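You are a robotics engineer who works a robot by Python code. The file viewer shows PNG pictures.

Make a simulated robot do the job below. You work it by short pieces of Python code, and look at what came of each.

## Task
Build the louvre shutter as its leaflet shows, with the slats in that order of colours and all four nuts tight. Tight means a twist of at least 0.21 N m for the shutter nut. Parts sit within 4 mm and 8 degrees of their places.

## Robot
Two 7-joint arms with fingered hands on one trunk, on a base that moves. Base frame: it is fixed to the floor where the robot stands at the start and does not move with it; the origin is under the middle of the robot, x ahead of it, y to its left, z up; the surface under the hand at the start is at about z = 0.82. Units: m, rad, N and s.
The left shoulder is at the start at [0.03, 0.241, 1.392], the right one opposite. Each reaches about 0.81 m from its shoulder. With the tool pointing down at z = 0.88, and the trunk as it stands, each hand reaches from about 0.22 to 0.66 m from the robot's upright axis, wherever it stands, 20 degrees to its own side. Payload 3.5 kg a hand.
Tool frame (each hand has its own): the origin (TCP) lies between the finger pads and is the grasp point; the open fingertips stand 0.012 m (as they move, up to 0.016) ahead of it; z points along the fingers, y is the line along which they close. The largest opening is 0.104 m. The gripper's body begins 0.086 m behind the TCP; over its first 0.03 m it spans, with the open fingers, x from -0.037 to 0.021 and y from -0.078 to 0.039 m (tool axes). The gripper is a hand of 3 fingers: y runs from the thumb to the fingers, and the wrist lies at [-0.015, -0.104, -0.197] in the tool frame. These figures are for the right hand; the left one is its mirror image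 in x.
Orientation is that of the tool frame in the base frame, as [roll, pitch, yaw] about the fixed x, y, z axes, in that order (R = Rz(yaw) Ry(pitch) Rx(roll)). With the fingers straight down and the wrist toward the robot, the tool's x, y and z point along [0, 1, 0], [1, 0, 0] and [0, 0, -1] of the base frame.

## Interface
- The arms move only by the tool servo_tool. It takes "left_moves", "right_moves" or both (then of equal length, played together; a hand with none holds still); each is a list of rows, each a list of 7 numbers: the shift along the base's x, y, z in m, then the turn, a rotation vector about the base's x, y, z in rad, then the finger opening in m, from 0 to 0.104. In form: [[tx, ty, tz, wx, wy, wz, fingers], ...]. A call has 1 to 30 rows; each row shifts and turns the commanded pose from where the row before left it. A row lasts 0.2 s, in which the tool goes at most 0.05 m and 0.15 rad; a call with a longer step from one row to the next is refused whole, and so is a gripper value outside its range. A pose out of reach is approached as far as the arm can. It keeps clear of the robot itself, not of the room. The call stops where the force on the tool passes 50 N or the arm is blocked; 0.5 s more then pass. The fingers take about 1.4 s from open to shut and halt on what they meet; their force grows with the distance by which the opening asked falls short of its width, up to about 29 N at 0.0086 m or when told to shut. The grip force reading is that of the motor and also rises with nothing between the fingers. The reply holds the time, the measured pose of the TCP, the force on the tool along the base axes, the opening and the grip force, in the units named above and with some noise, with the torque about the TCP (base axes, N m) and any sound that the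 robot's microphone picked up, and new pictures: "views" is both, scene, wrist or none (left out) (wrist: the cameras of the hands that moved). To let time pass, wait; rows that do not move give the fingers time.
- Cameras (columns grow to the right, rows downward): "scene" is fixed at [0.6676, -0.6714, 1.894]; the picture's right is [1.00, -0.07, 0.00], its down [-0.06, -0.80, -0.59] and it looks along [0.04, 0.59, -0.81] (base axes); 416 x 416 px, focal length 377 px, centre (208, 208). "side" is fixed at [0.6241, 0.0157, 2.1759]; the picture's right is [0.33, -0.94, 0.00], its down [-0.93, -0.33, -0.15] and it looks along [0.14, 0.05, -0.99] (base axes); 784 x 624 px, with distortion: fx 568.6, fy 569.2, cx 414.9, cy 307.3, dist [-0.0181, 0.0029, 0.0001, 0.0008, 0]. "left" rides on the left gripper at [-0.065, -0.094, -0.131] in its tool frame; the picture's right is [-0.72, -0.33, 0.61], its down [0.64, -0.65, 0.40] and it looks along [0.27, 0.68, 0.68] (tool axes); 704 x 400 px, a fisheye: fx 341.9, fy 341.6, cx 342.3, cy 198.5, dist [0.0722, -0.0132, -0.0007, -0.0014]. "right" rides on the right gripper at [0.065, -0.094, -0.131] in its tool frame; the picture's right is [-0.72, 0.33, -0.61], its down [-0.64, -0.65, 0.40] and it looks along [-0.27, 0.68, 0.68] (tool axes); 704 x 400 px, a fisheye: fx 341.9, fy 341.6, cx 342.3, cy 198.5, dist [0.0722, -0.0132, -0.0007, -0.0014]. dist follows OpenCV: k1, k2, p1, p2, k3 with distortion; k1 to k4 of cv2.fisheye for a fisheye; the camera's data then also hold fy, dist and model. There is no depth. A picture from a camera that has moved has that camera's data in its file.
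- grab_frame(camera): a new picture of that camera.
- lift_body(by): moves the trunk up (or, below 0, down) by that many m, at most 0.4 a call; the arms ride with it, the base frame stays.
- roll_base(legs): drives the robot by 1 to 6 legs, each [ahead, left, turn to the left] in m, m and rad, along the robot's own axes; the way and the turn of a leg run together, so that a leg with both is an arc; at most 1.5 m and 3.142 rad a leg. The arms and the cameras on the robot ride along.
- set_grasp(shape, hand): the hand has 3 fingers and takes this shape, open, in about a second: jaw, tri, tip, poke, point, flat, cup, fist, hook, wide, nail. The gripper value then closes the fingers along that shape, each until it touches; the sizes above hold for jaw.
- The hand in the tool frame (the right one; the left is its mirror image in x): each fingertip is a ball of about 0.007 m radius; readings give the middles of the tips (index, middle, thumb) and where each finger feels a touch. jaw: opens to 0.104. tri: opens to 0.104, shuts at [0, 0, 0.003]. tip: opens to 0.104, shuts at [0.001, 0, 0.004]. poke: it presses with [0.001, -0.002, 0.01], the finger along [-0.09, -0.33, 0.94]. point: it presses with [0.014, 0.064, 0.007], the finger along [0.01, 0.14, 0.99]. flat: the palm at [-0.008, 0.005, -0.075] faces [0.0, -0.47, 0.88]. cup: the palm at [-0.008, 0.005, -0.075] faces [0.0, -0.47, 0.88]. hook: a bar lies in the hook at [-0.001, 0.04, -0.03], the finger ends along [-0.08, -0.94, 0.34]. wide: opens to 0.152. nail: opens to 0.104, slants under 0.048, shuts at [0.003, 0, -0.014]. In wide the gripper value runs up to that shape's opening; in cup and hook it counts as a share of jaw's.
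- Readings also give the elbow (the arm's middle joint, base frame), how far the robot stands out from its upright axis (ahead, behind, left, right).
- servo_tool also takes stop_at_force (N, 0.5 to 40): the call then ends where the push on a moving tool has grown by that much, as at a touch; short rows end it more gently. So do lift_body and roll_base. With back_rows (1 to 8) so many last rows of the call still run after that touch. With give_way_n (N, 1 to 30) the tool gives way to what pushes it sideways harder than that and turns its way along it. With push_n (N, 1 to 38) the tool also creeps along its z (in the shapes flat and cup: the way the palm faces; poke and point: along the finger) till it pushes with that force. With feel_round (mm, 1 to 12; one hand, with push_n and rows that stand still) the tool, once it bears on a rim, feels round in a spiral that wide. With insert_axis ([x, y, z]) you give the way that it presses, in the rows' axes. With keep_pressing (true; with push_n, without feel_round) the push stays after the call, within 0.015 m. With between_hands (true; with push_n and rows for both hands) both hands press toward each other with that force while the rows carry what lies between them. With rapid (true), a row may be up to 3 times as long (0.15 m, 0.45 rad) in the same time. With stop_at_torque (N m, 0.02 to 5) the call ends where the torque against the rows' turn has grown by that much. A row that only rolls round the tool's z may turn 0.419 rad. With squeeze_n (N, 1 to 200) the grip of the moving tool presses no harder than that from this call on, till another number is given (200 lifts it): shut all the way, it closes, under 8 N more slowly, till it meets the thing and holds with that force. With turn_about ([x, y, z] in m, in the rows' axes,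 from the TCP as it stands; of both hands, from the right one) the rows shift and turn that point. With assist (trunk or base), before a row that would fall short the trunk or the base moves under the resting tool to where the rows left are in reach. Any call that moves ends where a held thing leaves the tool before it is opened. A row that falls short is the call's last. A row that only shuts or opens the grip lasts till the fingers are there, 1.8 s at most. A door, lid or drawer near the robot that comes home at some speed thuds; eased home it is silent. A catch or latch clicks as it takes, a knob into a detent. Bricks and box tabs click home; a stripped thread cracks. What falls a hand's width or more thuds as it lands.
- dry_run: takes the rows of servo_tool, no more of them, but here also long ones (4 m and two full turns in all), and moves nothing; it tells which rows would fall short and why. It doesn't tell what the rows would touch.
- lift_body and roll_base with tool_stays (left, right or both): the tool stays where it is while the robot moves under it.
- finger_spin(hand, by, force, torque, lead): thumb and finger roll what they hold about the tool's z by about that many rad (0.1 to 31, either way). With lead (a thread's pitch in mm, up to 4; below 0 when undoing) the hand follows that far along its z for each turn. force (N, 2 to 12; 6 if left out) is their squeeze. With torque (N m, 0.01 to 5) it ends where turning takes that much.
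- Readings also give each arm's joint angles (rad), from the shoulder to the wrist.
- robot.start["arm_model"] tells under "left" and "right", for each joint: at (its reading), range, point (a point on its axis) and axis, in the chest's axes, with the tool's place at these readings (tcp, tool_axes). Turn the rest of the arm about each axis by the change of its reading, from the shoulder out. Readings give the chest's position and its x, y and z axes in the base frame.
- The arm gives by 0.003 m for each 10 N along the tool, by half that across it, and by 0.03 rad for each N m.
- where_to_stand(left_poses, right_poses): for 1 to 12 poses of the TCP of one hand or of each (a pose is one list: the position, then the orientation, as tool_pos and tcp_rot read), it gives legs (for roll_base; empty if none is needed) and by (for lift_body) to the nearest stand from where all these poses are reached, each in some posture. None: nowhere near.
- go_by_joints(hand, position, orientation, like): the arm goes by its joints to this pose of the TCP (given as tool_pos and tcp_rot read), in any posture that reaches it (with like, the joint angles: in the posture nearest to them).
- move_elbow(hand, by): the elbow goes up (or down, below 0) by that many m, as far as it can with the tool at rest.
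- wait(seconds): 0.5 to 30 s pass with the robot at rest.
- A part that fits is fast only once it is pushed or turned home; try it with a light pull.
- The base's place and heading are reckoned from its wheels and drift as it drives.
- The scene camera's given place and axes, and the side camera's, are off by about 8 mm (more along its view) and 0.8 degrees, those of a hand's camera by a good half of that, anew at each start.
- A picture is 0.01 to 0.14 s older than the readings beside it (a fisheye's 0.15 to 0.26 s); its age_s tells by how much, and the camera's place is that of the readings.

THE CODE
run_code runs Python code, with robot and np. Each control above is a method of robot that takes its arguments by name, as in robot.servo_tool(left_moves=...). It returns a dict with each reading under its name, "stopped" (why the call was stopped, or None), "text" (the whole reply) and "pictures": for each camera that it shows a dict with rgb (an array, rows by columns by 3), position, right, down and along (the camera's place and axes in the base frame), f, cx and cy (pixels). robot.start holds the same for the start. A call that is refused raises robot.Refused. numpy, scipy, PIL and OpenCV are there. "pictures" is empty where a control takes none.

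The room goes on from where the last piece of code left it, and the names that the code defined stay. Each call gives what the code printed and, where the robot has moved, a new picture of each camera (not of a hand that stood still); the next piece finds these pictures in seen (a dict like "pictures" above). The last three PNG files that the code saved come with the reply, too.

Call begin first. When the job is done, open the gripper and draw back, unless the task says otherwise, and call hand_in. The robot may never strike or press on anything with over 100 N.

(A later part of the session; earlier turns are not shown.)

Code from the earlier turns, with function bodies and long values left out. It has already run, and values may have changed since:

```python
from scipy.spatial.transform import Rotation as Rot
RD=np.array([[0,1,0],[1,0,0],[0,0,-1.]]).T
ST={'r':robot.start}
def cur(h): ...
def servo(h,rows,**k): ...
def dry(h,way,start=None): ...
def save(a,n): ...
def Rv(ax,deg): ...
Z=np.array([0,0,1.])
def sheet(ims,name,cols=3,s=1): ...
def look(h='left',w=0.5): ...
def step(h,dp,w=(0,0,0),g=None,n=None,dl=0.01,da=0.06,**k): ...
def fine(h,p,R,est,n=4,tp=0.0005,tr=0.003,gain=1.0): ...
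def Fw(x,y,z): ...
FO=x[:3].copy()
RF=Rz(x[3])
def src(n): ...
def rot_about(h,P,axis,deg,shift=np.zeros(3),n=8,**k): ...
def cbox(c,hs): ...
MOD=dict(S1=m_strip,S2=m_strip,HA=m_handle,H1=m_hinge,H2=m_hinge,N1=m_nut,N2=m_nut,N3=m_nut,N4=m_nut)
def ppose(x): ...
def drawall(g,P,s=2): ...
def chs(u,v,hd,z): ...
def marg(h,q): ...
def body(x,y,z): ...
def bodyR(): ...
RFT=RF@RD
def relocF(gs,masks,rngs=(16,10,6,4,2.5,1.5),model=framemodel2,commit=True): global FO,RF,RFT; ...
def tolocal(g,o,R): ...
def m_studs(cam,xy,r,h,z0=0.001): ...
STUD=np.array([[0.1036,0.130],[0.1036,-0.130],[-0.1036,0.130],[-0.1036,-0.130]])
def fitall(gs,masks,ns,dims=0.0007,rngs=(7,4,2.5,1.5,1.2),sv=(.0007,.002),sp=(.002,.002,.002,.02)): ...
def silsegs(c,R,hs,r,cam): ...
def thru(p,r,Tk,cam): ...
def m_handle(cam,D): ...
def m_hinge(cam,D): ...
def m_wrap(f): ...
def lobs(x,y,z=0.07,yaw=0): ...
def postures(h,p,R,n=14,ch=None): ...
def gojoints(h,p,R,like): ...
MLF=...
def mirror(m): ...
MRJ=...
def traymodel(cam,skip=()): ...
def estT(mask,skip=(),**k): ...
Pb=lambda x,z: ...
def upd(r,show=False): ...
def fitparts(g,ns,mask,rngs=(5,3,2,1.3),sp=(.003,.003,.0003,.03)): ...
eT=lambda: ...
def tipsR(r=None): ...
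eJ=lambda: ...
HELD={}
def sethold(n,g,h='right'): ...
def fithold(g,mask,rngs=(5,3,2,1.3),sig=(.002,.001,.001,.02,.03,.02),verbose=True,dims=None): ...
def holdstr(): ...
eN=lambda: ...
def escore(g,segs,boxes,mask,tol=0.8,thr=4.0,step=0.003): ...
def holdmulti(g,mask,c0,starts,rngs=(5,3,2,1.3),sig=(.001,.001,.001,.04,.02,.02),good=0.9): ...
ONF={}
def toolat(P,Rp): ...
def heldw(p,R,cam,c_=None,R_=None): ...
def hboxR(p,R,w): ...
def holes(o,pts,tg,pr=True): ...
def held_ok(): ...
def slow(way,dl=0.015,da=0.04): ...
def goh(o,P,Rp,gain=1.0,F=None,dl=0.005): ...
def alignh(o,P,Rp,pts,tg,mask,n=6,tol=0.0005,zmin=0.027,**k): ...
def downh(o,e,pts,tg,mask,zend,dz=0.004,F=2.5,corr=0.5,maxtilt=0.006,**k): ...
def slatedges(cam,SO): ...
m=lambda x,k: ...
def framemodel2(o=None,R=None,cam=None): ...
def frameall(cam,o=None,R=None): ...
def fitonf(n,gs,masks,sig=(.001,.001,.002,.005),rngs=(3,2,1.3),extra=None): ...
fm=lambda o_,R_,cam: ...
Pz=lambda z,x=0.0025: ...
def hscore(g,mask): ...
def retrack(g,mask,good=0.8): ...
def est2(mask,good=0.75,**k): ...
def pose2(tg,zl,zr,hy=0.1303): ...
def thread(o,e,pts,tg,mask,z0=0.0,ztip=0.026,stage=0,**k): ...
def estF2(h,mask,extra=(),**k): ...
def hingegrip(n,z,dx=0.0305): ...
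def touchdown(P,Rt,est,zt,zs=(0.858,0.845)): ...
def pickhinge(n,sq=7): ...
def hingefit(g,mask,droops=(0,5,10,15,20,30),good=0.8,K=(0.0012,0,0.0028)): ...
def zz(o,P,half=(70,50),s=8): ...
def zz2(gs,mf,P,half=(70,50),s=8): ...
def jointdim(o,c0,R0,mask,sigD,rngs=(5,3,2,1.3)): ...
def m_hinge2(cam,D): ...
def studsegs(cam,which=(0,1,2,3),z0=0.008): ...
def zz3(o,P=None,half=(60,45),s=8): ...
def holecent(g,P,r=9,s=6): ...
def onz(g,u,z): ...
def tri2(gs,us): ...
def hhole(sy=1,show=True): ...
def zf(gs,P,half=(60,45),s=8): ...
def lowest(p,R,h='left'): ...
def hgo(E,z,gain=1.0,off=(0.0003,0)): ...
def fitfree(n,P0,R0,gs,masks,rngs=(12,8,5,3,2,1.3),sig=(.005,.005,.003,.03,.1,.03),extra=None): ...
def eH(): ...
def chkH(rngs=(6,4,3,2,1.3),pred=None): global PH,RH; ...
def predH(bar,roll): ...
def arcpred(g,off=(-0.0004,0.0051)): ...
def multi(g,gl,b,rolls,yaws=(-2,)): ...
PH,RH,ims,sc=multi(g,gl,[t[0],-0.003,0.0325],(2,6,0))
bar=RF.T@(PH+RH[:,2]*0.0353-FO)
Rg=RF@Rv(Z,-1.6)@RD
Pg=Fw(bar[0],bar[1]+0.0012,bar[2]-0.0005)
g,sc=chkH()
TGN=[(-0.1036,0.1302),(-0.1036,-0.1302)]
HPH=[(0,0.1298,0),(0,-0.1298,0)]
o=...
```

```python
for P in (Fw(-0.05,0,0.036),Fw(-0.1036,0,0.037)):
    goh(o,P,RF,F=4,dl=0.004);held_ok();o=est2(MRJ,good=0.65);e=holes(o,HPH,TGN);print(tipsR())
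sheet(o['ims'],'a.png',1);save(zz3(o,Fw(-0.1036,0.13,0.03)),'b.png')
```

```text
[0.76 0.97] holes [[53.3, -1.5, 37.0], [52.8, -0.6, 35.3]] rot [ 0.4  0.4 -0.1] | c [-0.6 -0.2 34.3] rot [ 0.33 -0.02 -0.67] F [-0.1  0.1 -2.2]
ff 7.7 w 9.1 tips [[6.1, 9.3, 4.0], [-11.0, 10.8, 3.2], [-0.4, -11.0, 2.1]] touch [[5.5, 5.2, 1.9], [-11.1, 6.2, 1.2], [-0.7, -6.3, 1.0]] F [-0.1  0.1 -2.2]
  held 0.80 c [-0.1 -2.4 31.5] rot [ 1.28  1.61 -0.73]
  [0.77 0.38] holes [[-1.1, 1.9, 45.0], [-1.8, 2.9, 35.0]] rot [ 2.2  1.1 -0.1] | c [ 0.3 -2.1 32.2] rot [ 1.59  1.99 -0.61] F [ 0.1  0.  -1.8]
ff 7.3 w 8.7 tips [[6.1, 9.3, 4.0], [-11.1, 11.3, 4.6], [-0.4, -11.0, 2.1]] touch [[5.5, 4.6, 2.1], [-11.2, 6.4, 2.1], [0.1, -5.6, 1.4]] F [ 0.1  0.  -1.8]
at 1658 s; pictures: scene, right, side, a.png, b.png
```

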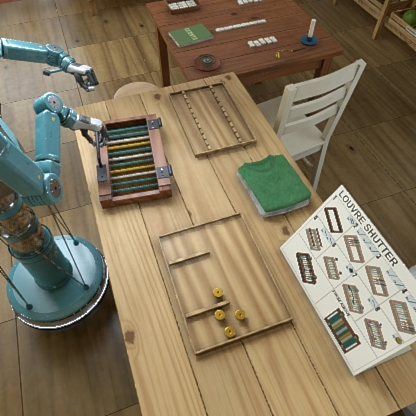

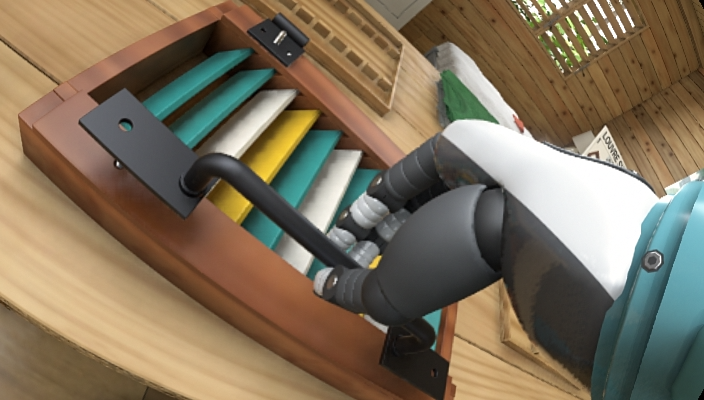

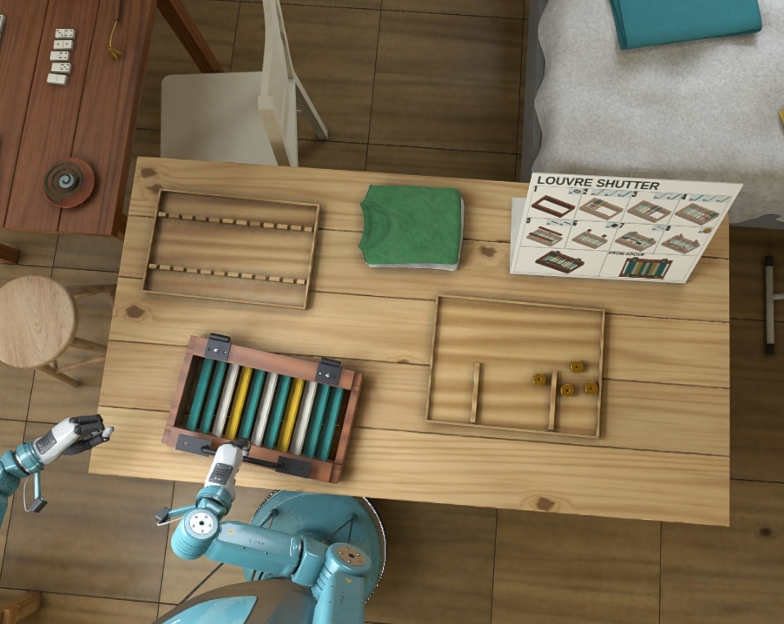

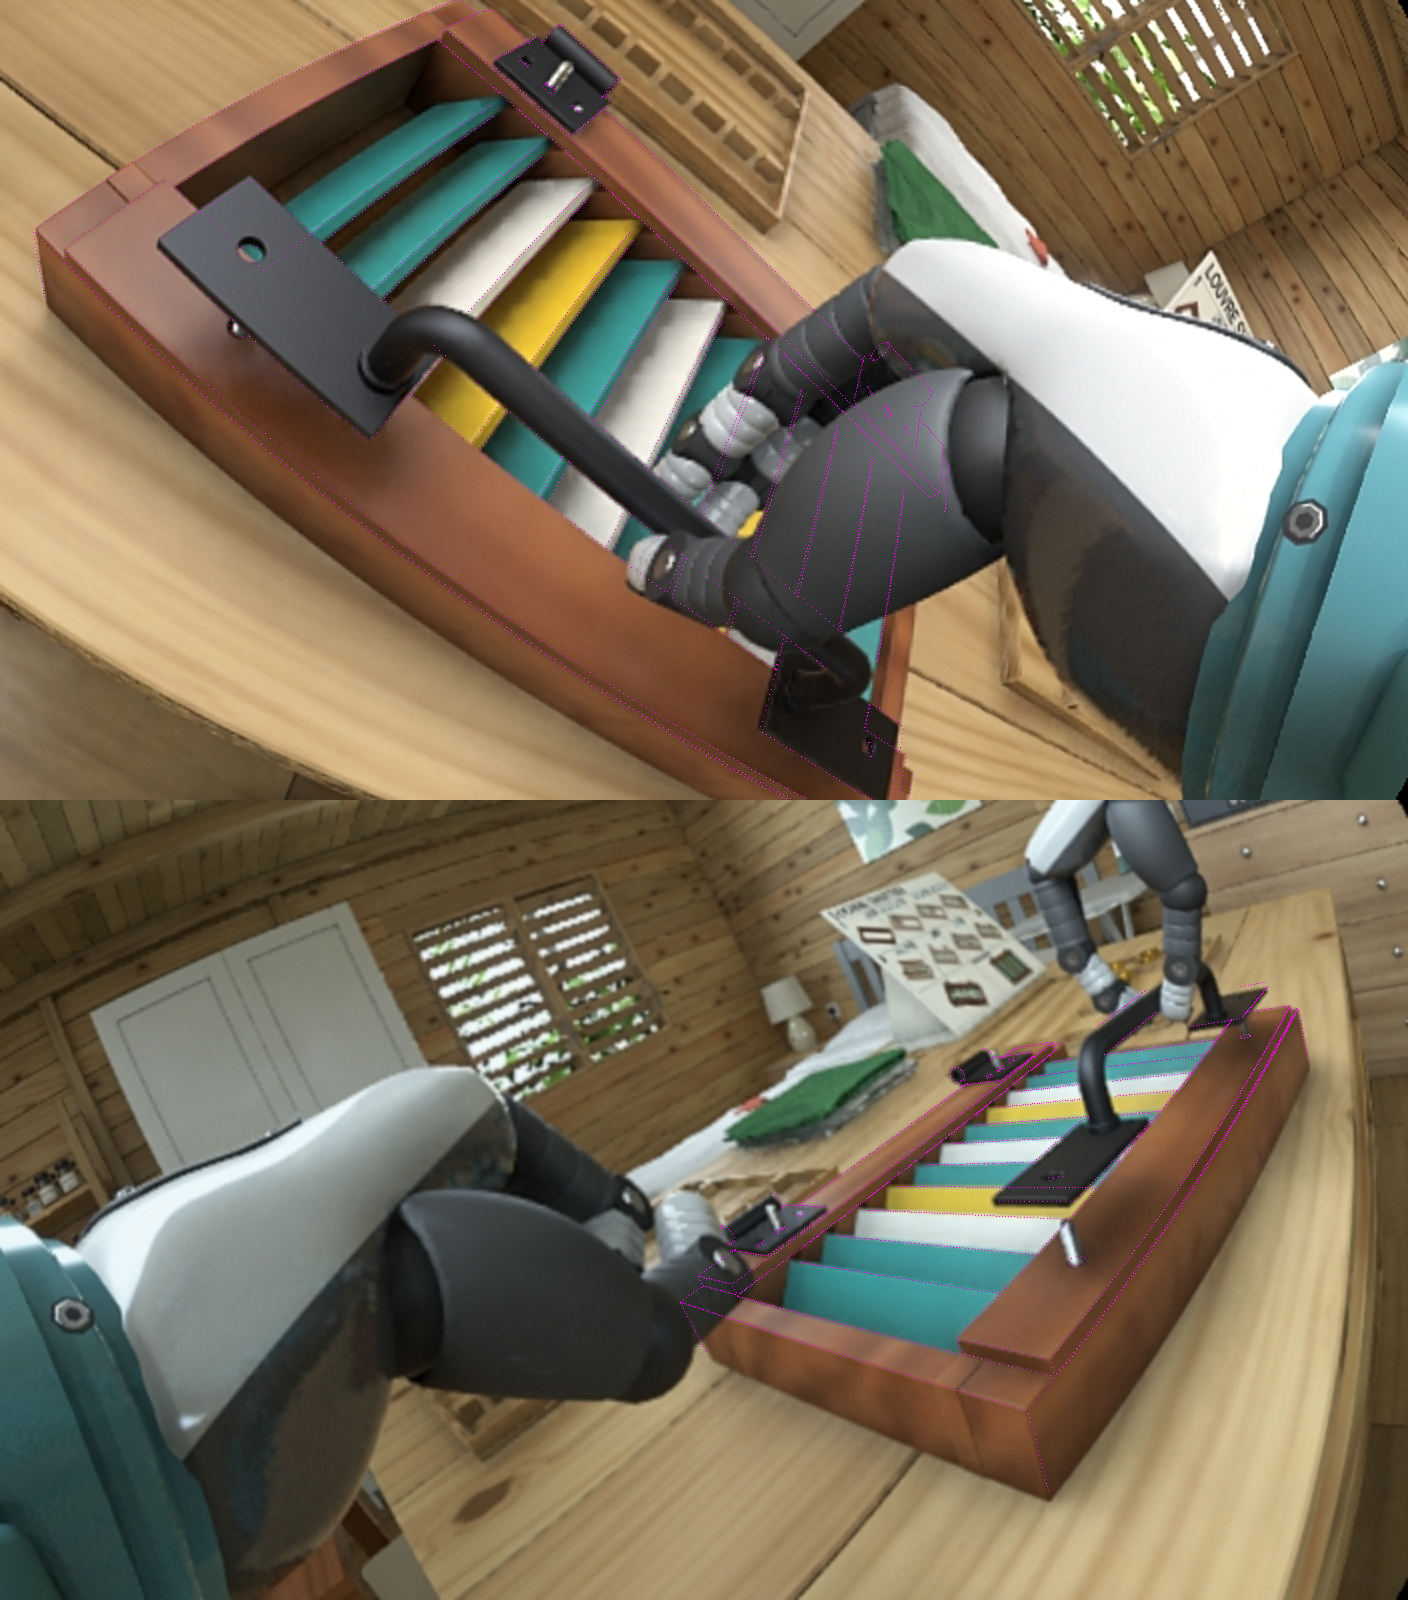

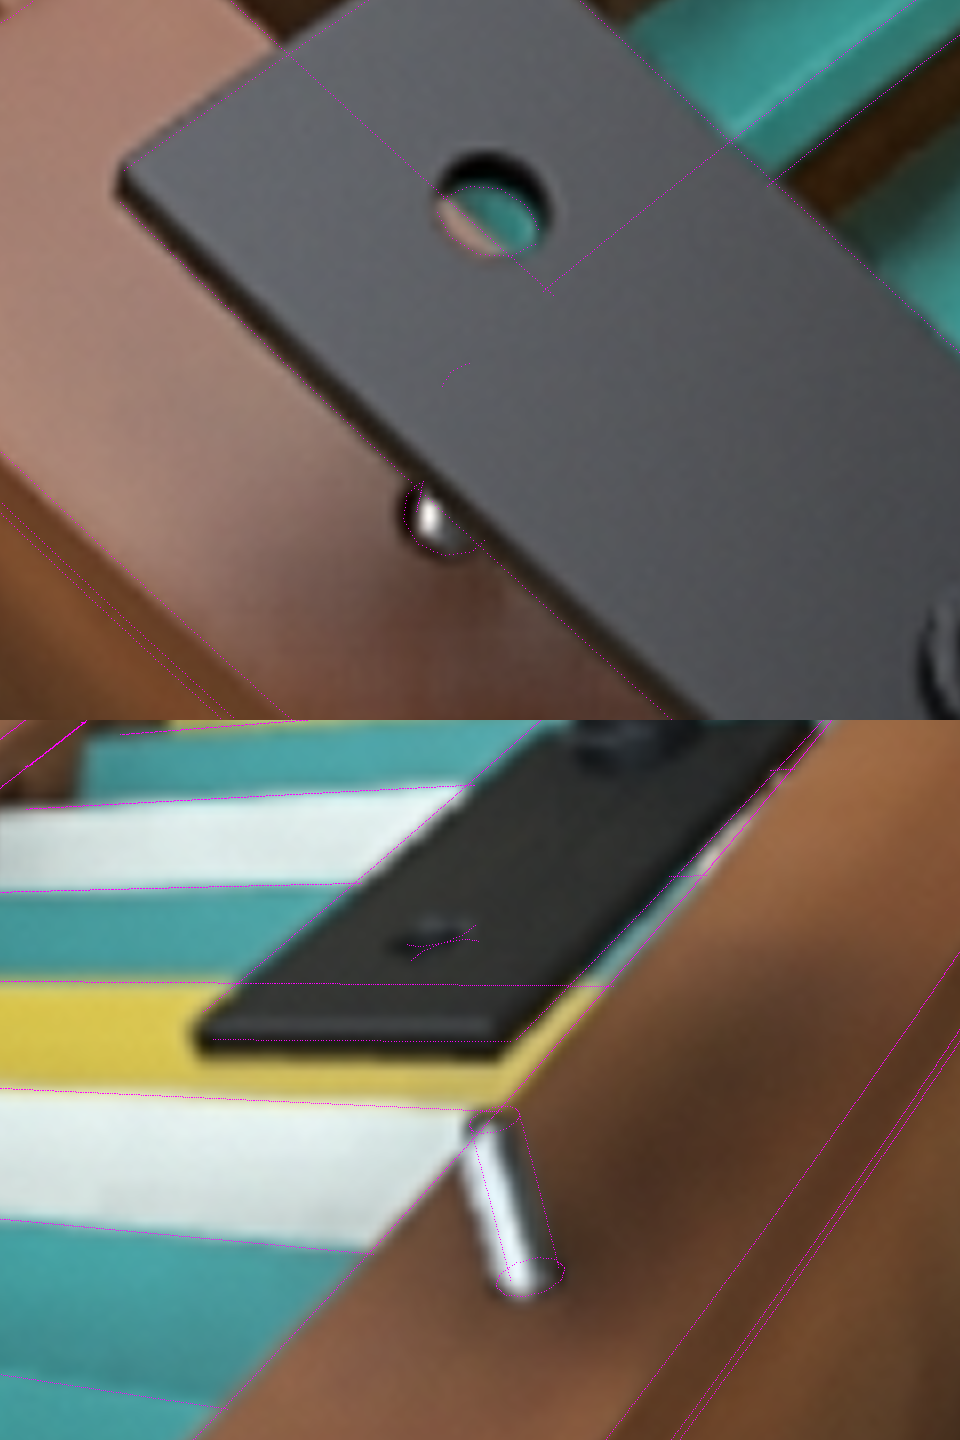

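```python
def m_handle2(cam,D):
    S,B=m_handle(cam,D);yo,yi,W,Tk,hy,hr=D[:6];e=0.0006
    for s in (-1,1):
        B=B+[cbox((0,s*(yo-e+hy+hr+0.002)/2,Tk/2),(W/2-e,(yo-e-hy-hr-0.002)/2,Tk/2-e))]+[cbox((a*(W/2-e+hr+0.002)/2,s*hy,Tk/2),((W/2-e-hr-0.002)/2,0.008,Tk/2-e)) for a in(-1,1)]
    return S,B+[cbox((0,0,-10),(1,1,1))]
MOD['HA']=m_handle2
HELD['c']=np.array([-0.0003,-0.0004,0.0342]);HELD['R']=Rot.from_rotvec(np.radians([0.4,1.9,-0.65])).as_matrix()@RD;HELD['cgood']=HELD['c'].copy();HELD.pop('rgood',None)
o=est2(MRJ,good=0.6);e=holes(o,HPH,TGN);print(tipsR())
a=zz3(o,Fw(-0.1036,0.13,0.03),half=(50,35));b=zf([g],Fw(-0.1036,0.13,0.017),half=(50,35))
save(np.vstack([a,b]),'b.png')
```

```text
[0.76 0.90] holes [[-0.0, 2.3, 44.4], [-0.4, 3.4, 31.3]] rot [ 2.9  1.2 -0.1] | c [ 0.8 -1.  34.3] rot [ 1.69  2.66 -0.72] F [ 0.3  0.2 -2.1]
ff 7.7 w 8.7 tips [[6.1, 9.3, 4.0], [-11.1, 11.3, 4.6], [-0.4, -11.0, 2.1]] touch [[5.3, 4.9, 2.1], [-11.1, 5.8, 1.9], [0.1, -6.4, 0.7]] F [ 0.3  0.2 -2.1]
at 1659 s; pictures: scene, side, b.png
```

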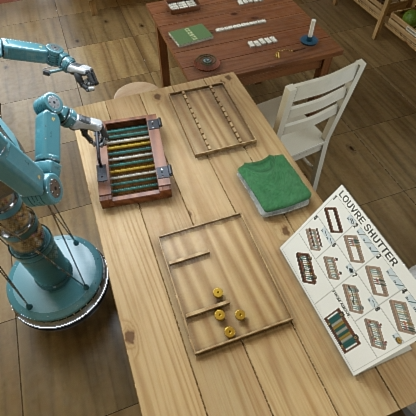

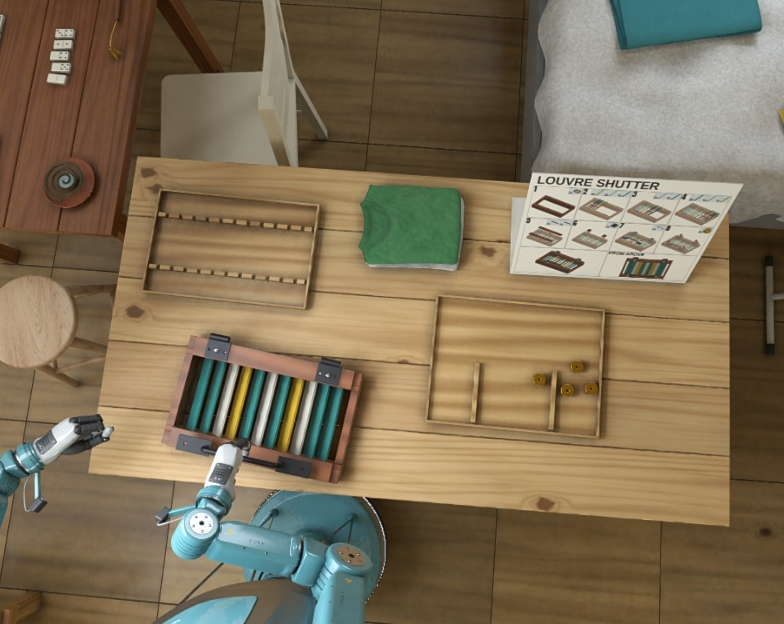

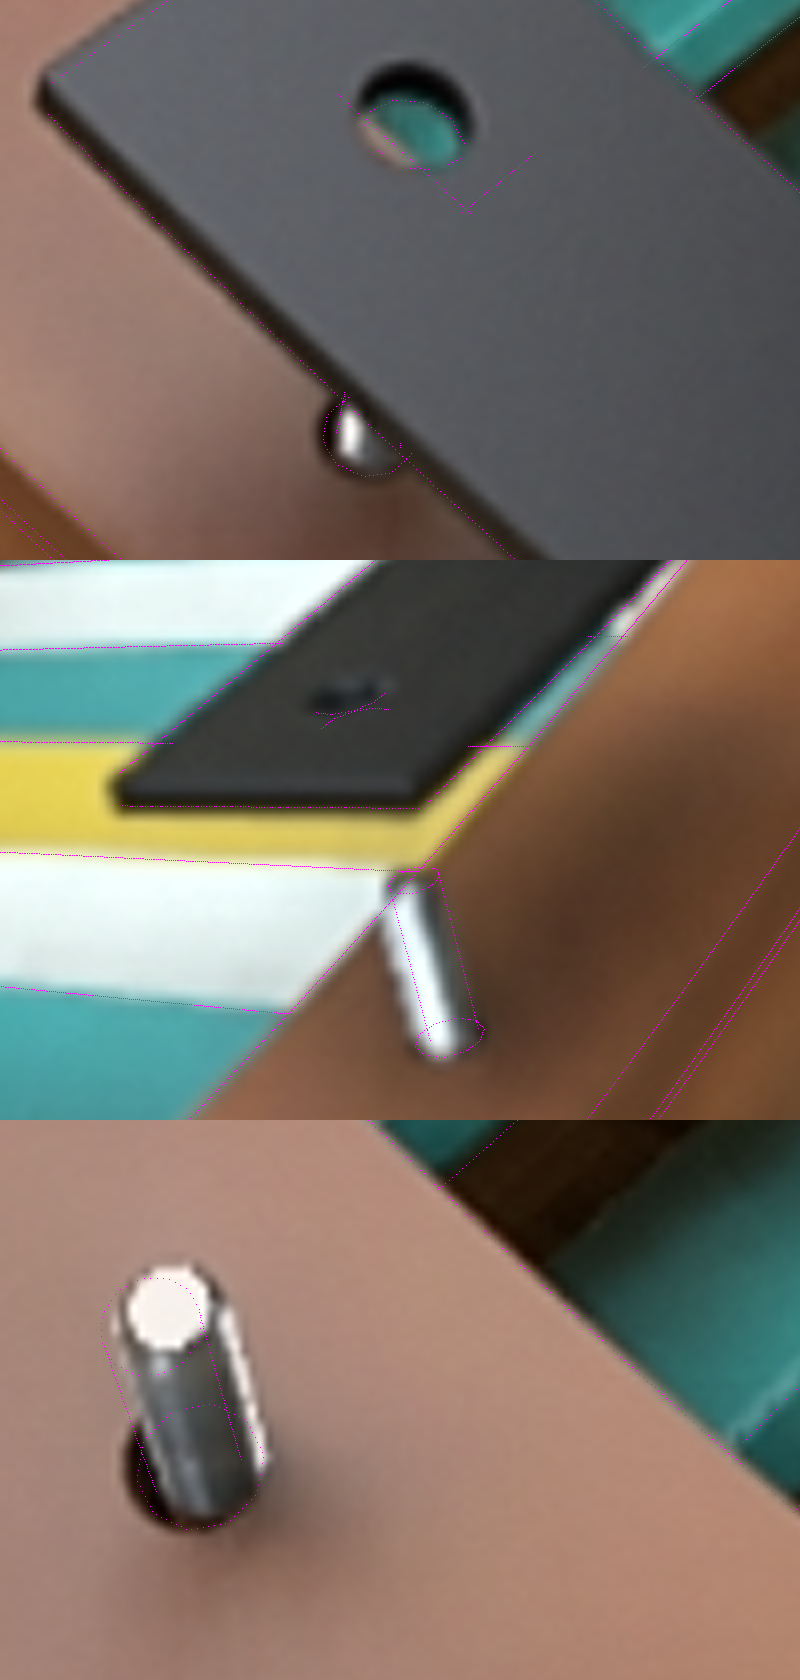

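```python
TGN=[(-0.1028,0.1301),(-0.1028,-0.1302)];STUD[2]=TGN[0];STUD[3]=TGN[1];HPH=[(0,0.1300,0),(0,-0.1300,0)]
def hstep(zl,zr,gain,F=3):
    global o,e
    goh(o,*pose2(TGN,zl,zr,0.130),gain,F=F,dl=0.003);held_ok();o=est2(MRJ,good=0.65,rngs=(4,2.5,1.3))
    if o['sc'][1]<0.6: o=est2(MRJ,good=0.65,rngs=(6,4,2.5,1.3))
    e=holes(o,HPH,TGN);print('     ',np.array([a for a in ST['r']['right_touch'] if a is not None])[:,2].round(4)*1000,ST['r']['right_gripper_width'])
    if min(o['sc'])<0.55: sheet(o['ims'],'a.png',1);raise RuntimeError('poor fit')
hstep(0.034,0.037,1.0)
for i in range(6):
    hstep(0.029,0.036,0.8)
    if np.linalg.norm(e[0,:2])<0.0006 and e[0,2]<0.0305: break
save(zz3(o,Fw(-0.1036,0.13,0.03),half=(50,35)),'b.png')
```

```text
held 0.91 c [-0.4 -1.4 32.5] rot [ 0.84  1.38 -0.53]
  [0.92 0.87] holes [[1.0, -1.0, 30.6], [0.2, -0.4, 42.9]] rot [-2.7 -0.9 -0.2] | c [-0.3 -0.9 33.4] rot [ 0.97  0.78 -0.23] F [ 0.1 -0.1 -2.4]
      [2.3 2.2 0.9] 0.0096
  [0.78 0.86] holes [[0.6, 0.2, 29.1], [-1.2, 0.7, 37.8]] rot [-1.9 -0.5 -0.4] | c [ 0.3 -0.6 33.8] rot [ 0.69  0.67 -0.03] F [ 0.2  0.4 -1.7]
      [1.6 1.  0.6] 0.0096
  [0.81 0.92] holes [[-0.3, 0.1, 28.6], [0.8, 0.6, 37.1]] rot [-1.9 -0.1  0.2] | c [ 0.3 -0.5 33.8] rot [ 0.67  0.63 -0.12] F [ 0.4  0.  -2.1]
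      [1.9 1.8 0.8] 0.0096
at 1663 s; pictures: scene, right, side, b.png
```

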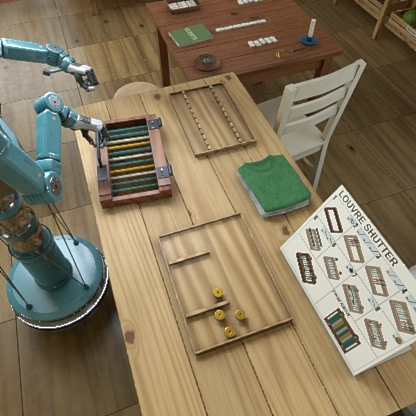

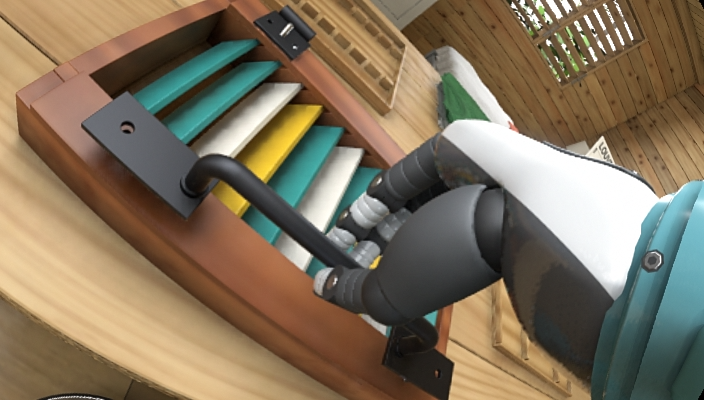

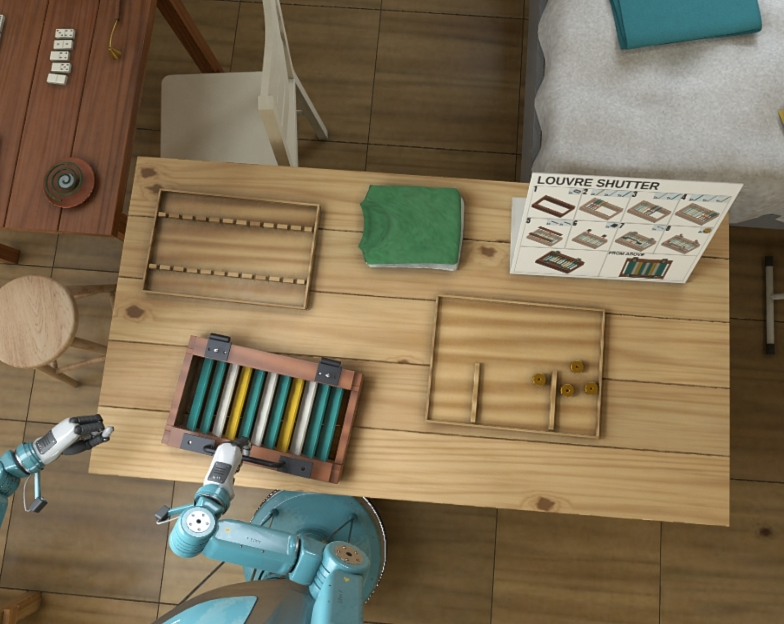

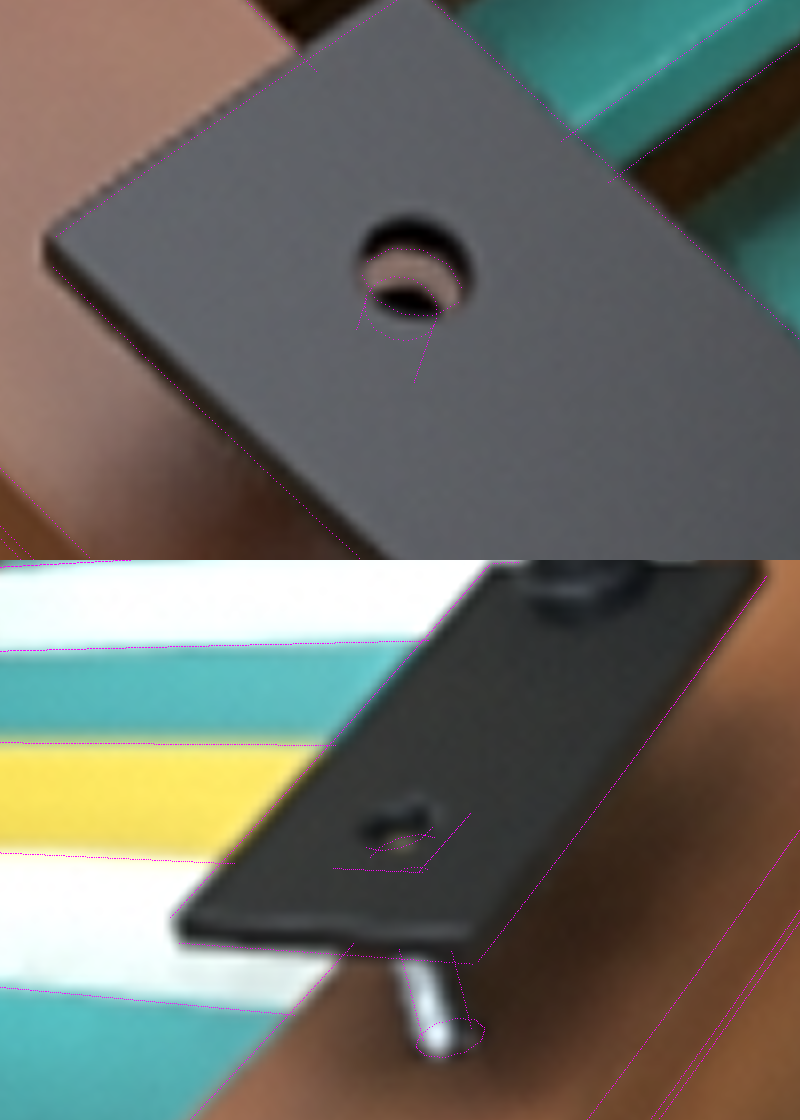

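```python
for dz in (0.004,0.004):
    r=step('right',RF@np.r_[-e[0,:2]*0.5,-dz],dl=0.0015,stop_at_force=2.5);held_ok();o=est2(MRJ,good=0.65,rngs=(4,2.5,1.3));e=holes(o,HPH,TGN);print(r['stopped'])
save(zz3(o,Fw(-0.1036,0.13,0.026),half=(50,35)),'b.png');save(zz3(o,Fw(-0.1036,-0.13,0.026),half=(40,28),s=10),'a.png')
```

```text
[0.77 0.91] holes [[0.3, -0.8, 25.0], [0.4, -0.4, 32.8]] rot [-1.7 -0.2  0. ] | c [ 0.2 -0.4 33.9] rot [0.59 0.84 0.08] F [ 0.  -0.  -1.9]
None
  [0.67 0.83] holes [[-0.2, -0.5, 21.1], [-0.9, -0.1, 29.5]] rot [-1.9 -0.2 -0.2] | c [ 0.1 -0.4 33.9] rot [0.54 0.75 0.21] F [-0.   0.3 -1.9]
None
at 1666 s; pictures: scene, right, side, b.png, a.png
```

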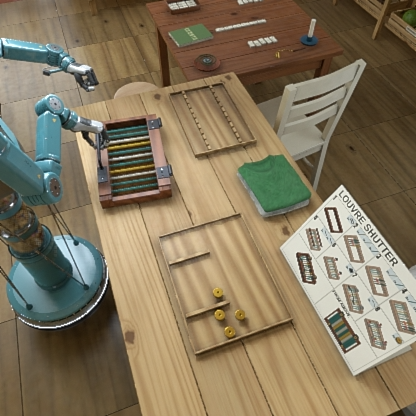

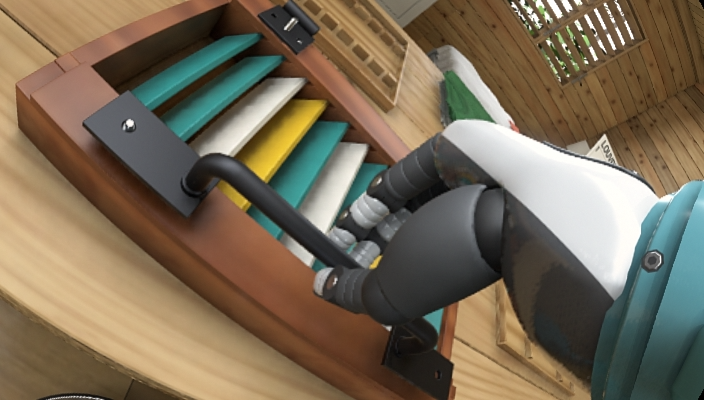

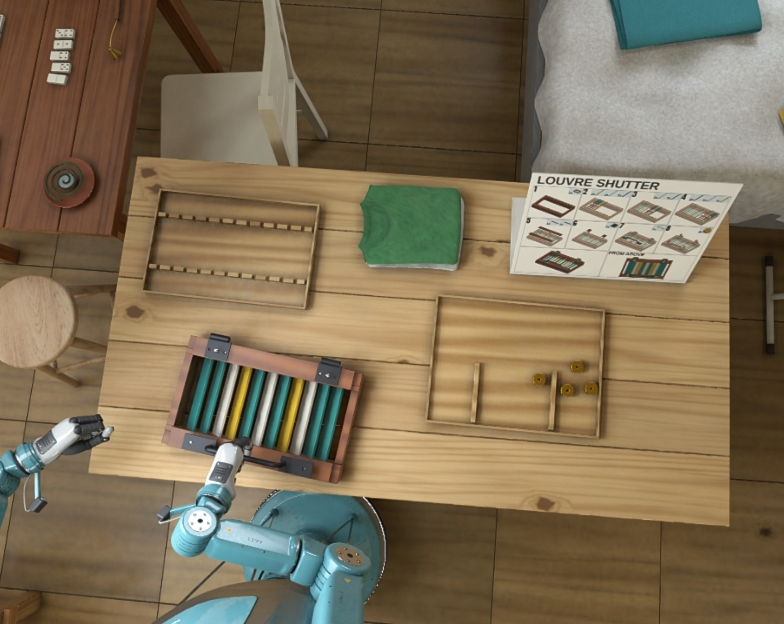

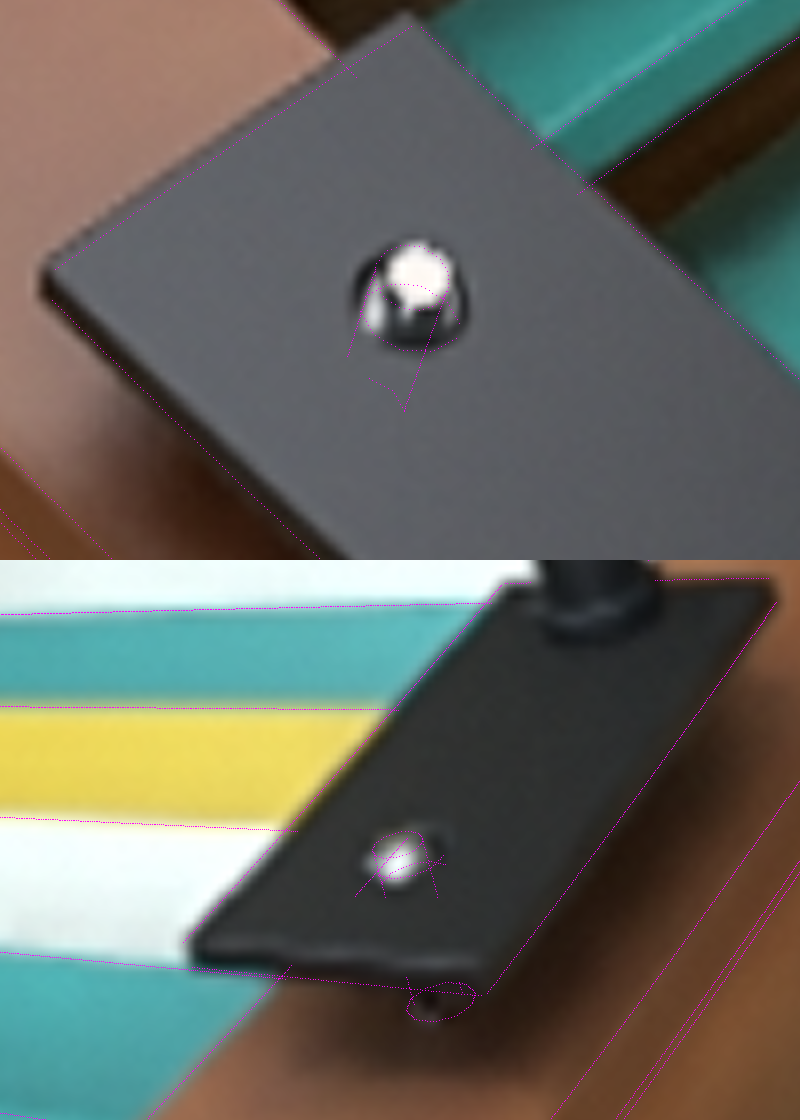

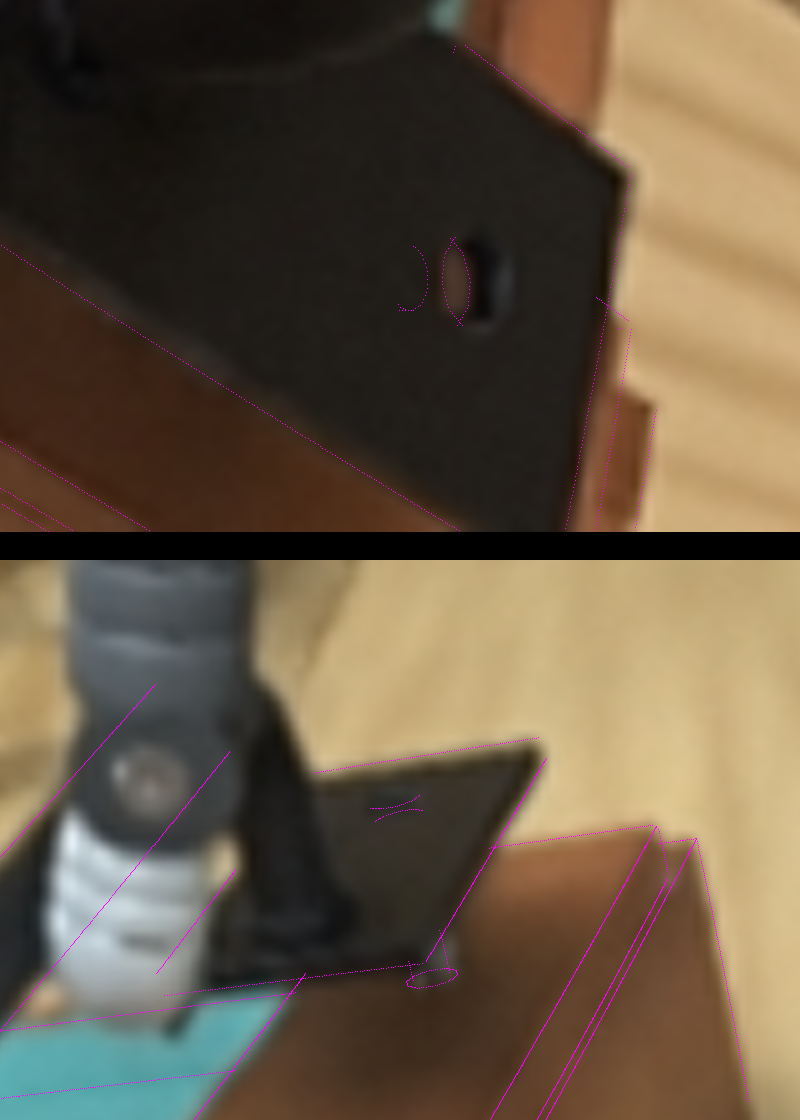

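```python
for i in range(4):
    hstep(0.0195,0.028,0.7)
    if np.linalg.norm(e[1,:2])<0.0006: break
P=Fw(TGN[0][0],TGN[0][1],e[0,2]);a=np.degrees((e[1,2]-e[0,2]-0.002)/0.26)
r=rot_about('right',P,RF[:,0],a,-Z*0.001,n=5,stop_at_force=2.5);print(r['stopped']);held_ok();o=est2(MRJ,good=0.65,rngs=(4,2.5,1.3));e=holes(o,HPH,TGN)
save(zz3(o,Fw(-0.1036,-0.13,0.022),half=(40,28),s=10),'a.png')
```

```text
[0.69 0.82] holes [[0.4, -0.1, 18.6], [0.0, 0.3, 27.8]] rot [-2.  -0.1 -0.1] | c [-0.  -0.2 34.1] rot [0.66 0.57 0.15] F [ 0.3 -0.3 -1.8]
      [2.3 1.  0.6] 0.0096
None
  held 0.81 c [ 0.1 -1.4 32.4] rot [0.83 0.87 0.27]
  [0.69 0.79] holes [[1.3, 0.2, 19.2], [-0.7, 0.5, 21.0]] rot [-0.4  0.1 -0.4] | c [ 0.5 -0.8 33.5] rot [0.8  0.54 0.47] F [ 0.5 -0.1 -2.1]
at 1670 s; pictures: scene, right, side, a.png
```

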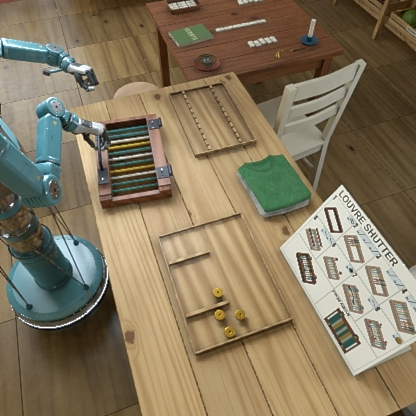

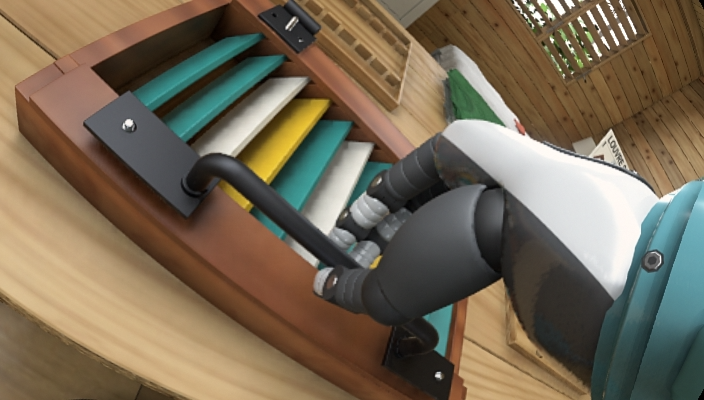

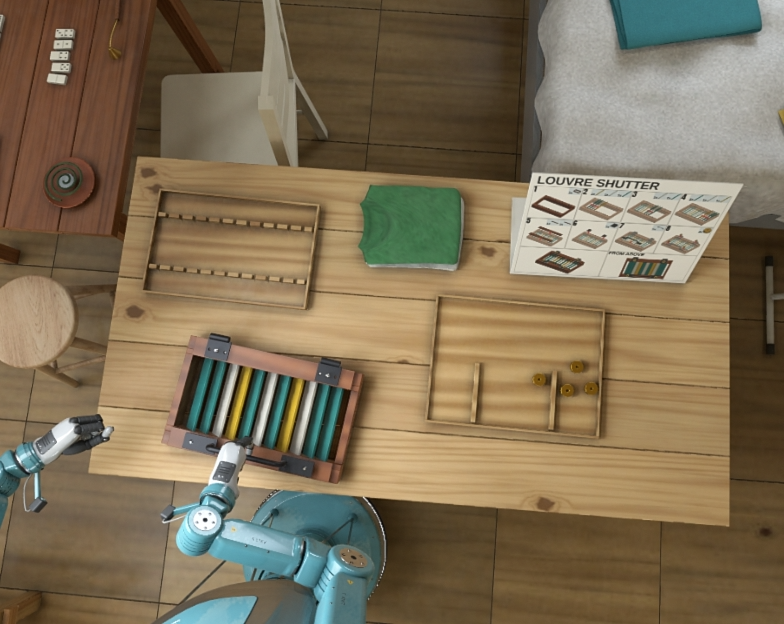

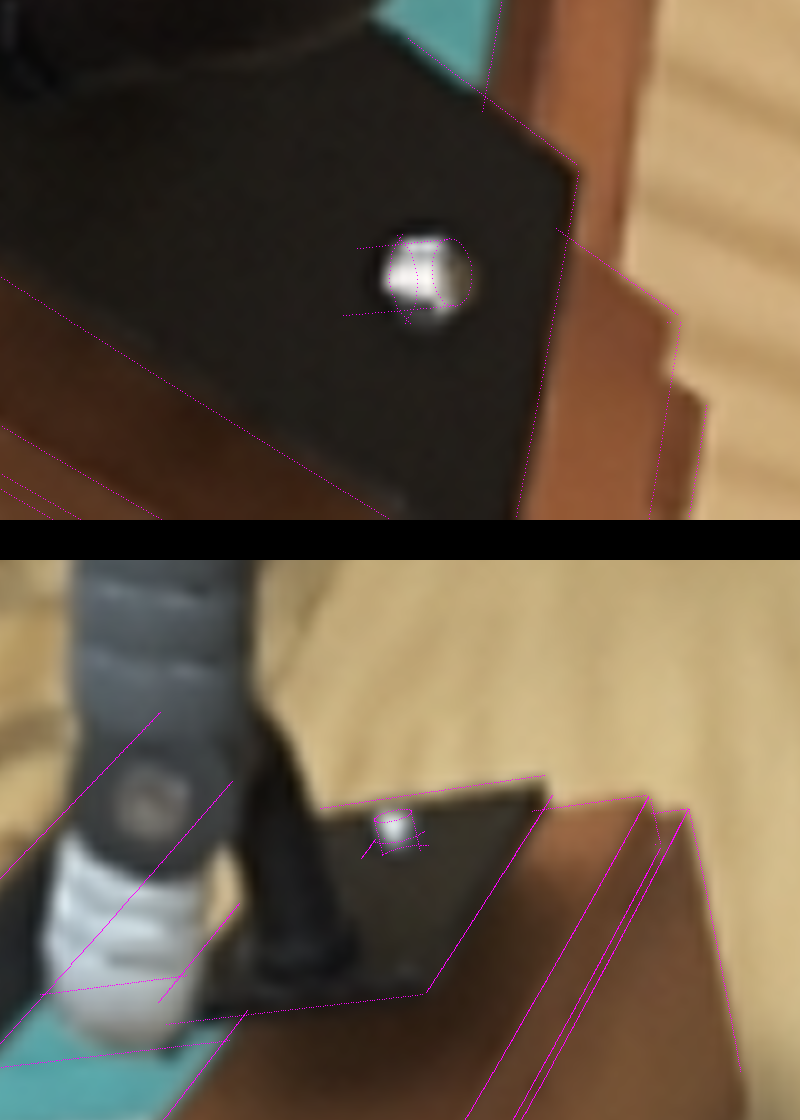

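```python
for i in range(5):
    z=e[:,2].mean()
    if z<0.0086: break
    r=step('right',RF@np.r_[-e[:,:2].mean(0)*0.5,-min(0.005,z-0.0077)],dl=0.0015,stop_at_force=3);held_ok();o=est2(MRJ,good=0.6,rngs=(4,2.5,1.3));e=holes(o,HPH,TGN)
    if r['stopped']: print(r['stopped']);break
if e[:,2].max()<0.0105:
    servo('right',[[0,0,0,0,0,0,0.016],[0,0,0,0,0,0,0.016],[0,0,0,0,0,0,0.036],[0,0,0,0,0,0,0.036]]);print(tipsR())
    step('right',RF@np.array([0.0,0,0.03]),dl=0.005,stop_at_force=3);HELD.clear()
    ONF['HA']=(-0.1028,0,0.008,0)
    g=estF2('right',MRJ);gl=estF2('left',MLF);ims=fitonf('HA',[g,gl],[MRJ,MLF]);sheet(ims,'a.png',1)
```

```text
[0.70 0.78] holes [[0.9, 0.2, 13.4], [-0.9, 0.5, 15.7]] rot [-0.5 -0.1 -0.4] | c [ 0.  -0.2 34. ] rot [0.59 0.44 0.42] F [ 0.   0.4 -1.9]
  [0.62 0.90] holes [[0.2, 0.9, 10.0], [-0.9, 1.2, 11.5]] rot [-0.3 -0.1 -0.2] | c [ 0.6 -0.9 33.4] rot [0.62 0.69 0.23] F [ 0.  -0.2 -1.8]
  [0.69 0.87] holes [[-0.2, 0.2, 8.8], [-1.3, 0.5, 11.0]] rot [-0.5  0.3 -0.2] | c [ 0.9 -1.2 32.1] rot [1.1  0.52 0.25] F [-0.2  0.8 -0.2]
  held 0.58 c [ 0.4 -2.9 27.9] rot [2.67 0.79 1.64]
  [0.60 0.76] holes [[1.1, 0.3, 9.0], [-2.5, 0.6, 11.3]] rot [-0.5  1.1 -0.8] | c [ 0.9 -1.  28.3] rot [1.89 0.57 0.72] F [-0.2  0.4 -1. ]
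  [0.76 0.90] holes [[0.7, 0.2, 9.5], [-1.1, 0.5, 11.2]] rot [-0.4  1.9 -0.4] | c [ 1.1 -1.4 26.1] rot [2.73 0.69 0.33] F [-0.6  0.3 -1.2]
at 1677 s; pictures: scene, right, side
```

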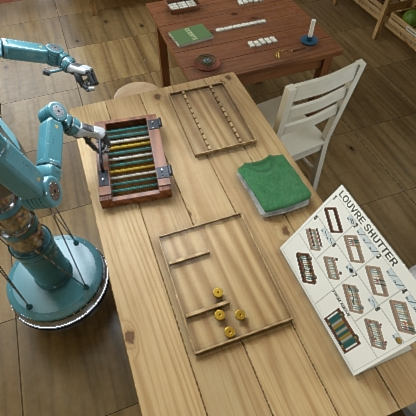

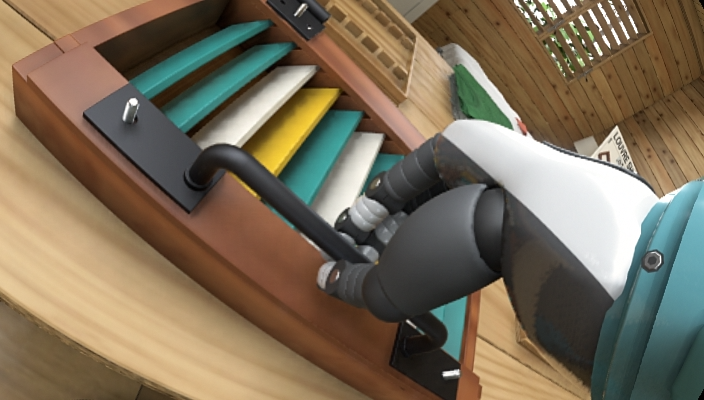

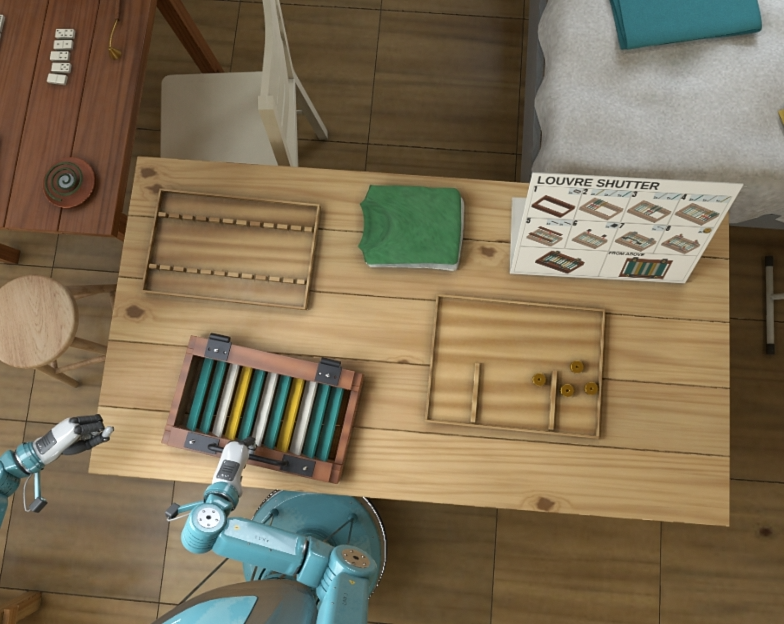

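```python
servo('right',[[0,0,0,0,0,0,0.016],[0,0,0,0,0,0,0.016],[0,0,0,0,0,0,0.036],[0,0,0,0,0,0,0.036]]);print(tipsR())
step('right',RF@np.array([0.0,0,0.035]),dl=0.005,stop_at_force=3);HELD.clear()
ONF['HA']=(-0.1028,0,0.008,0)
g=estF2('right',MRJ);gl=estF2('left',MLF);ims=fitonf('HA',[g,gl],[MRJ,MLF],rngs=(4,3,2,1.3))
save(np.hstack([zf([g,gl],Fw(-0.1028,0.115,0.012),half=(55,45),s=7),zf([g,gl],Fw(-0.1028,-0.115,0.012),half=(55,45),s=7)]),'a.png')
```

```text
ff 0.1 w 35.3 tips [[5.6, 25.7, 3.9], [-11.3, 24.6, 4.5], [0.6, -25.4, 4.2]] touch None F [-0.2 -0.1 -0.2]
efit n 3402 med px 0.28 inl 0.79
  on frame HA [-102.27    0.51    9.09] yaw,roll,pitch [-0.21 -0.19  0.5 ] [ 0.1  0.1 -0.  -0.1  0.4 -0.2  0.1  0.9  1.2  0.3  4.2 -0.7]
at 1682 s; pictures: scene, right, side, a.png
```

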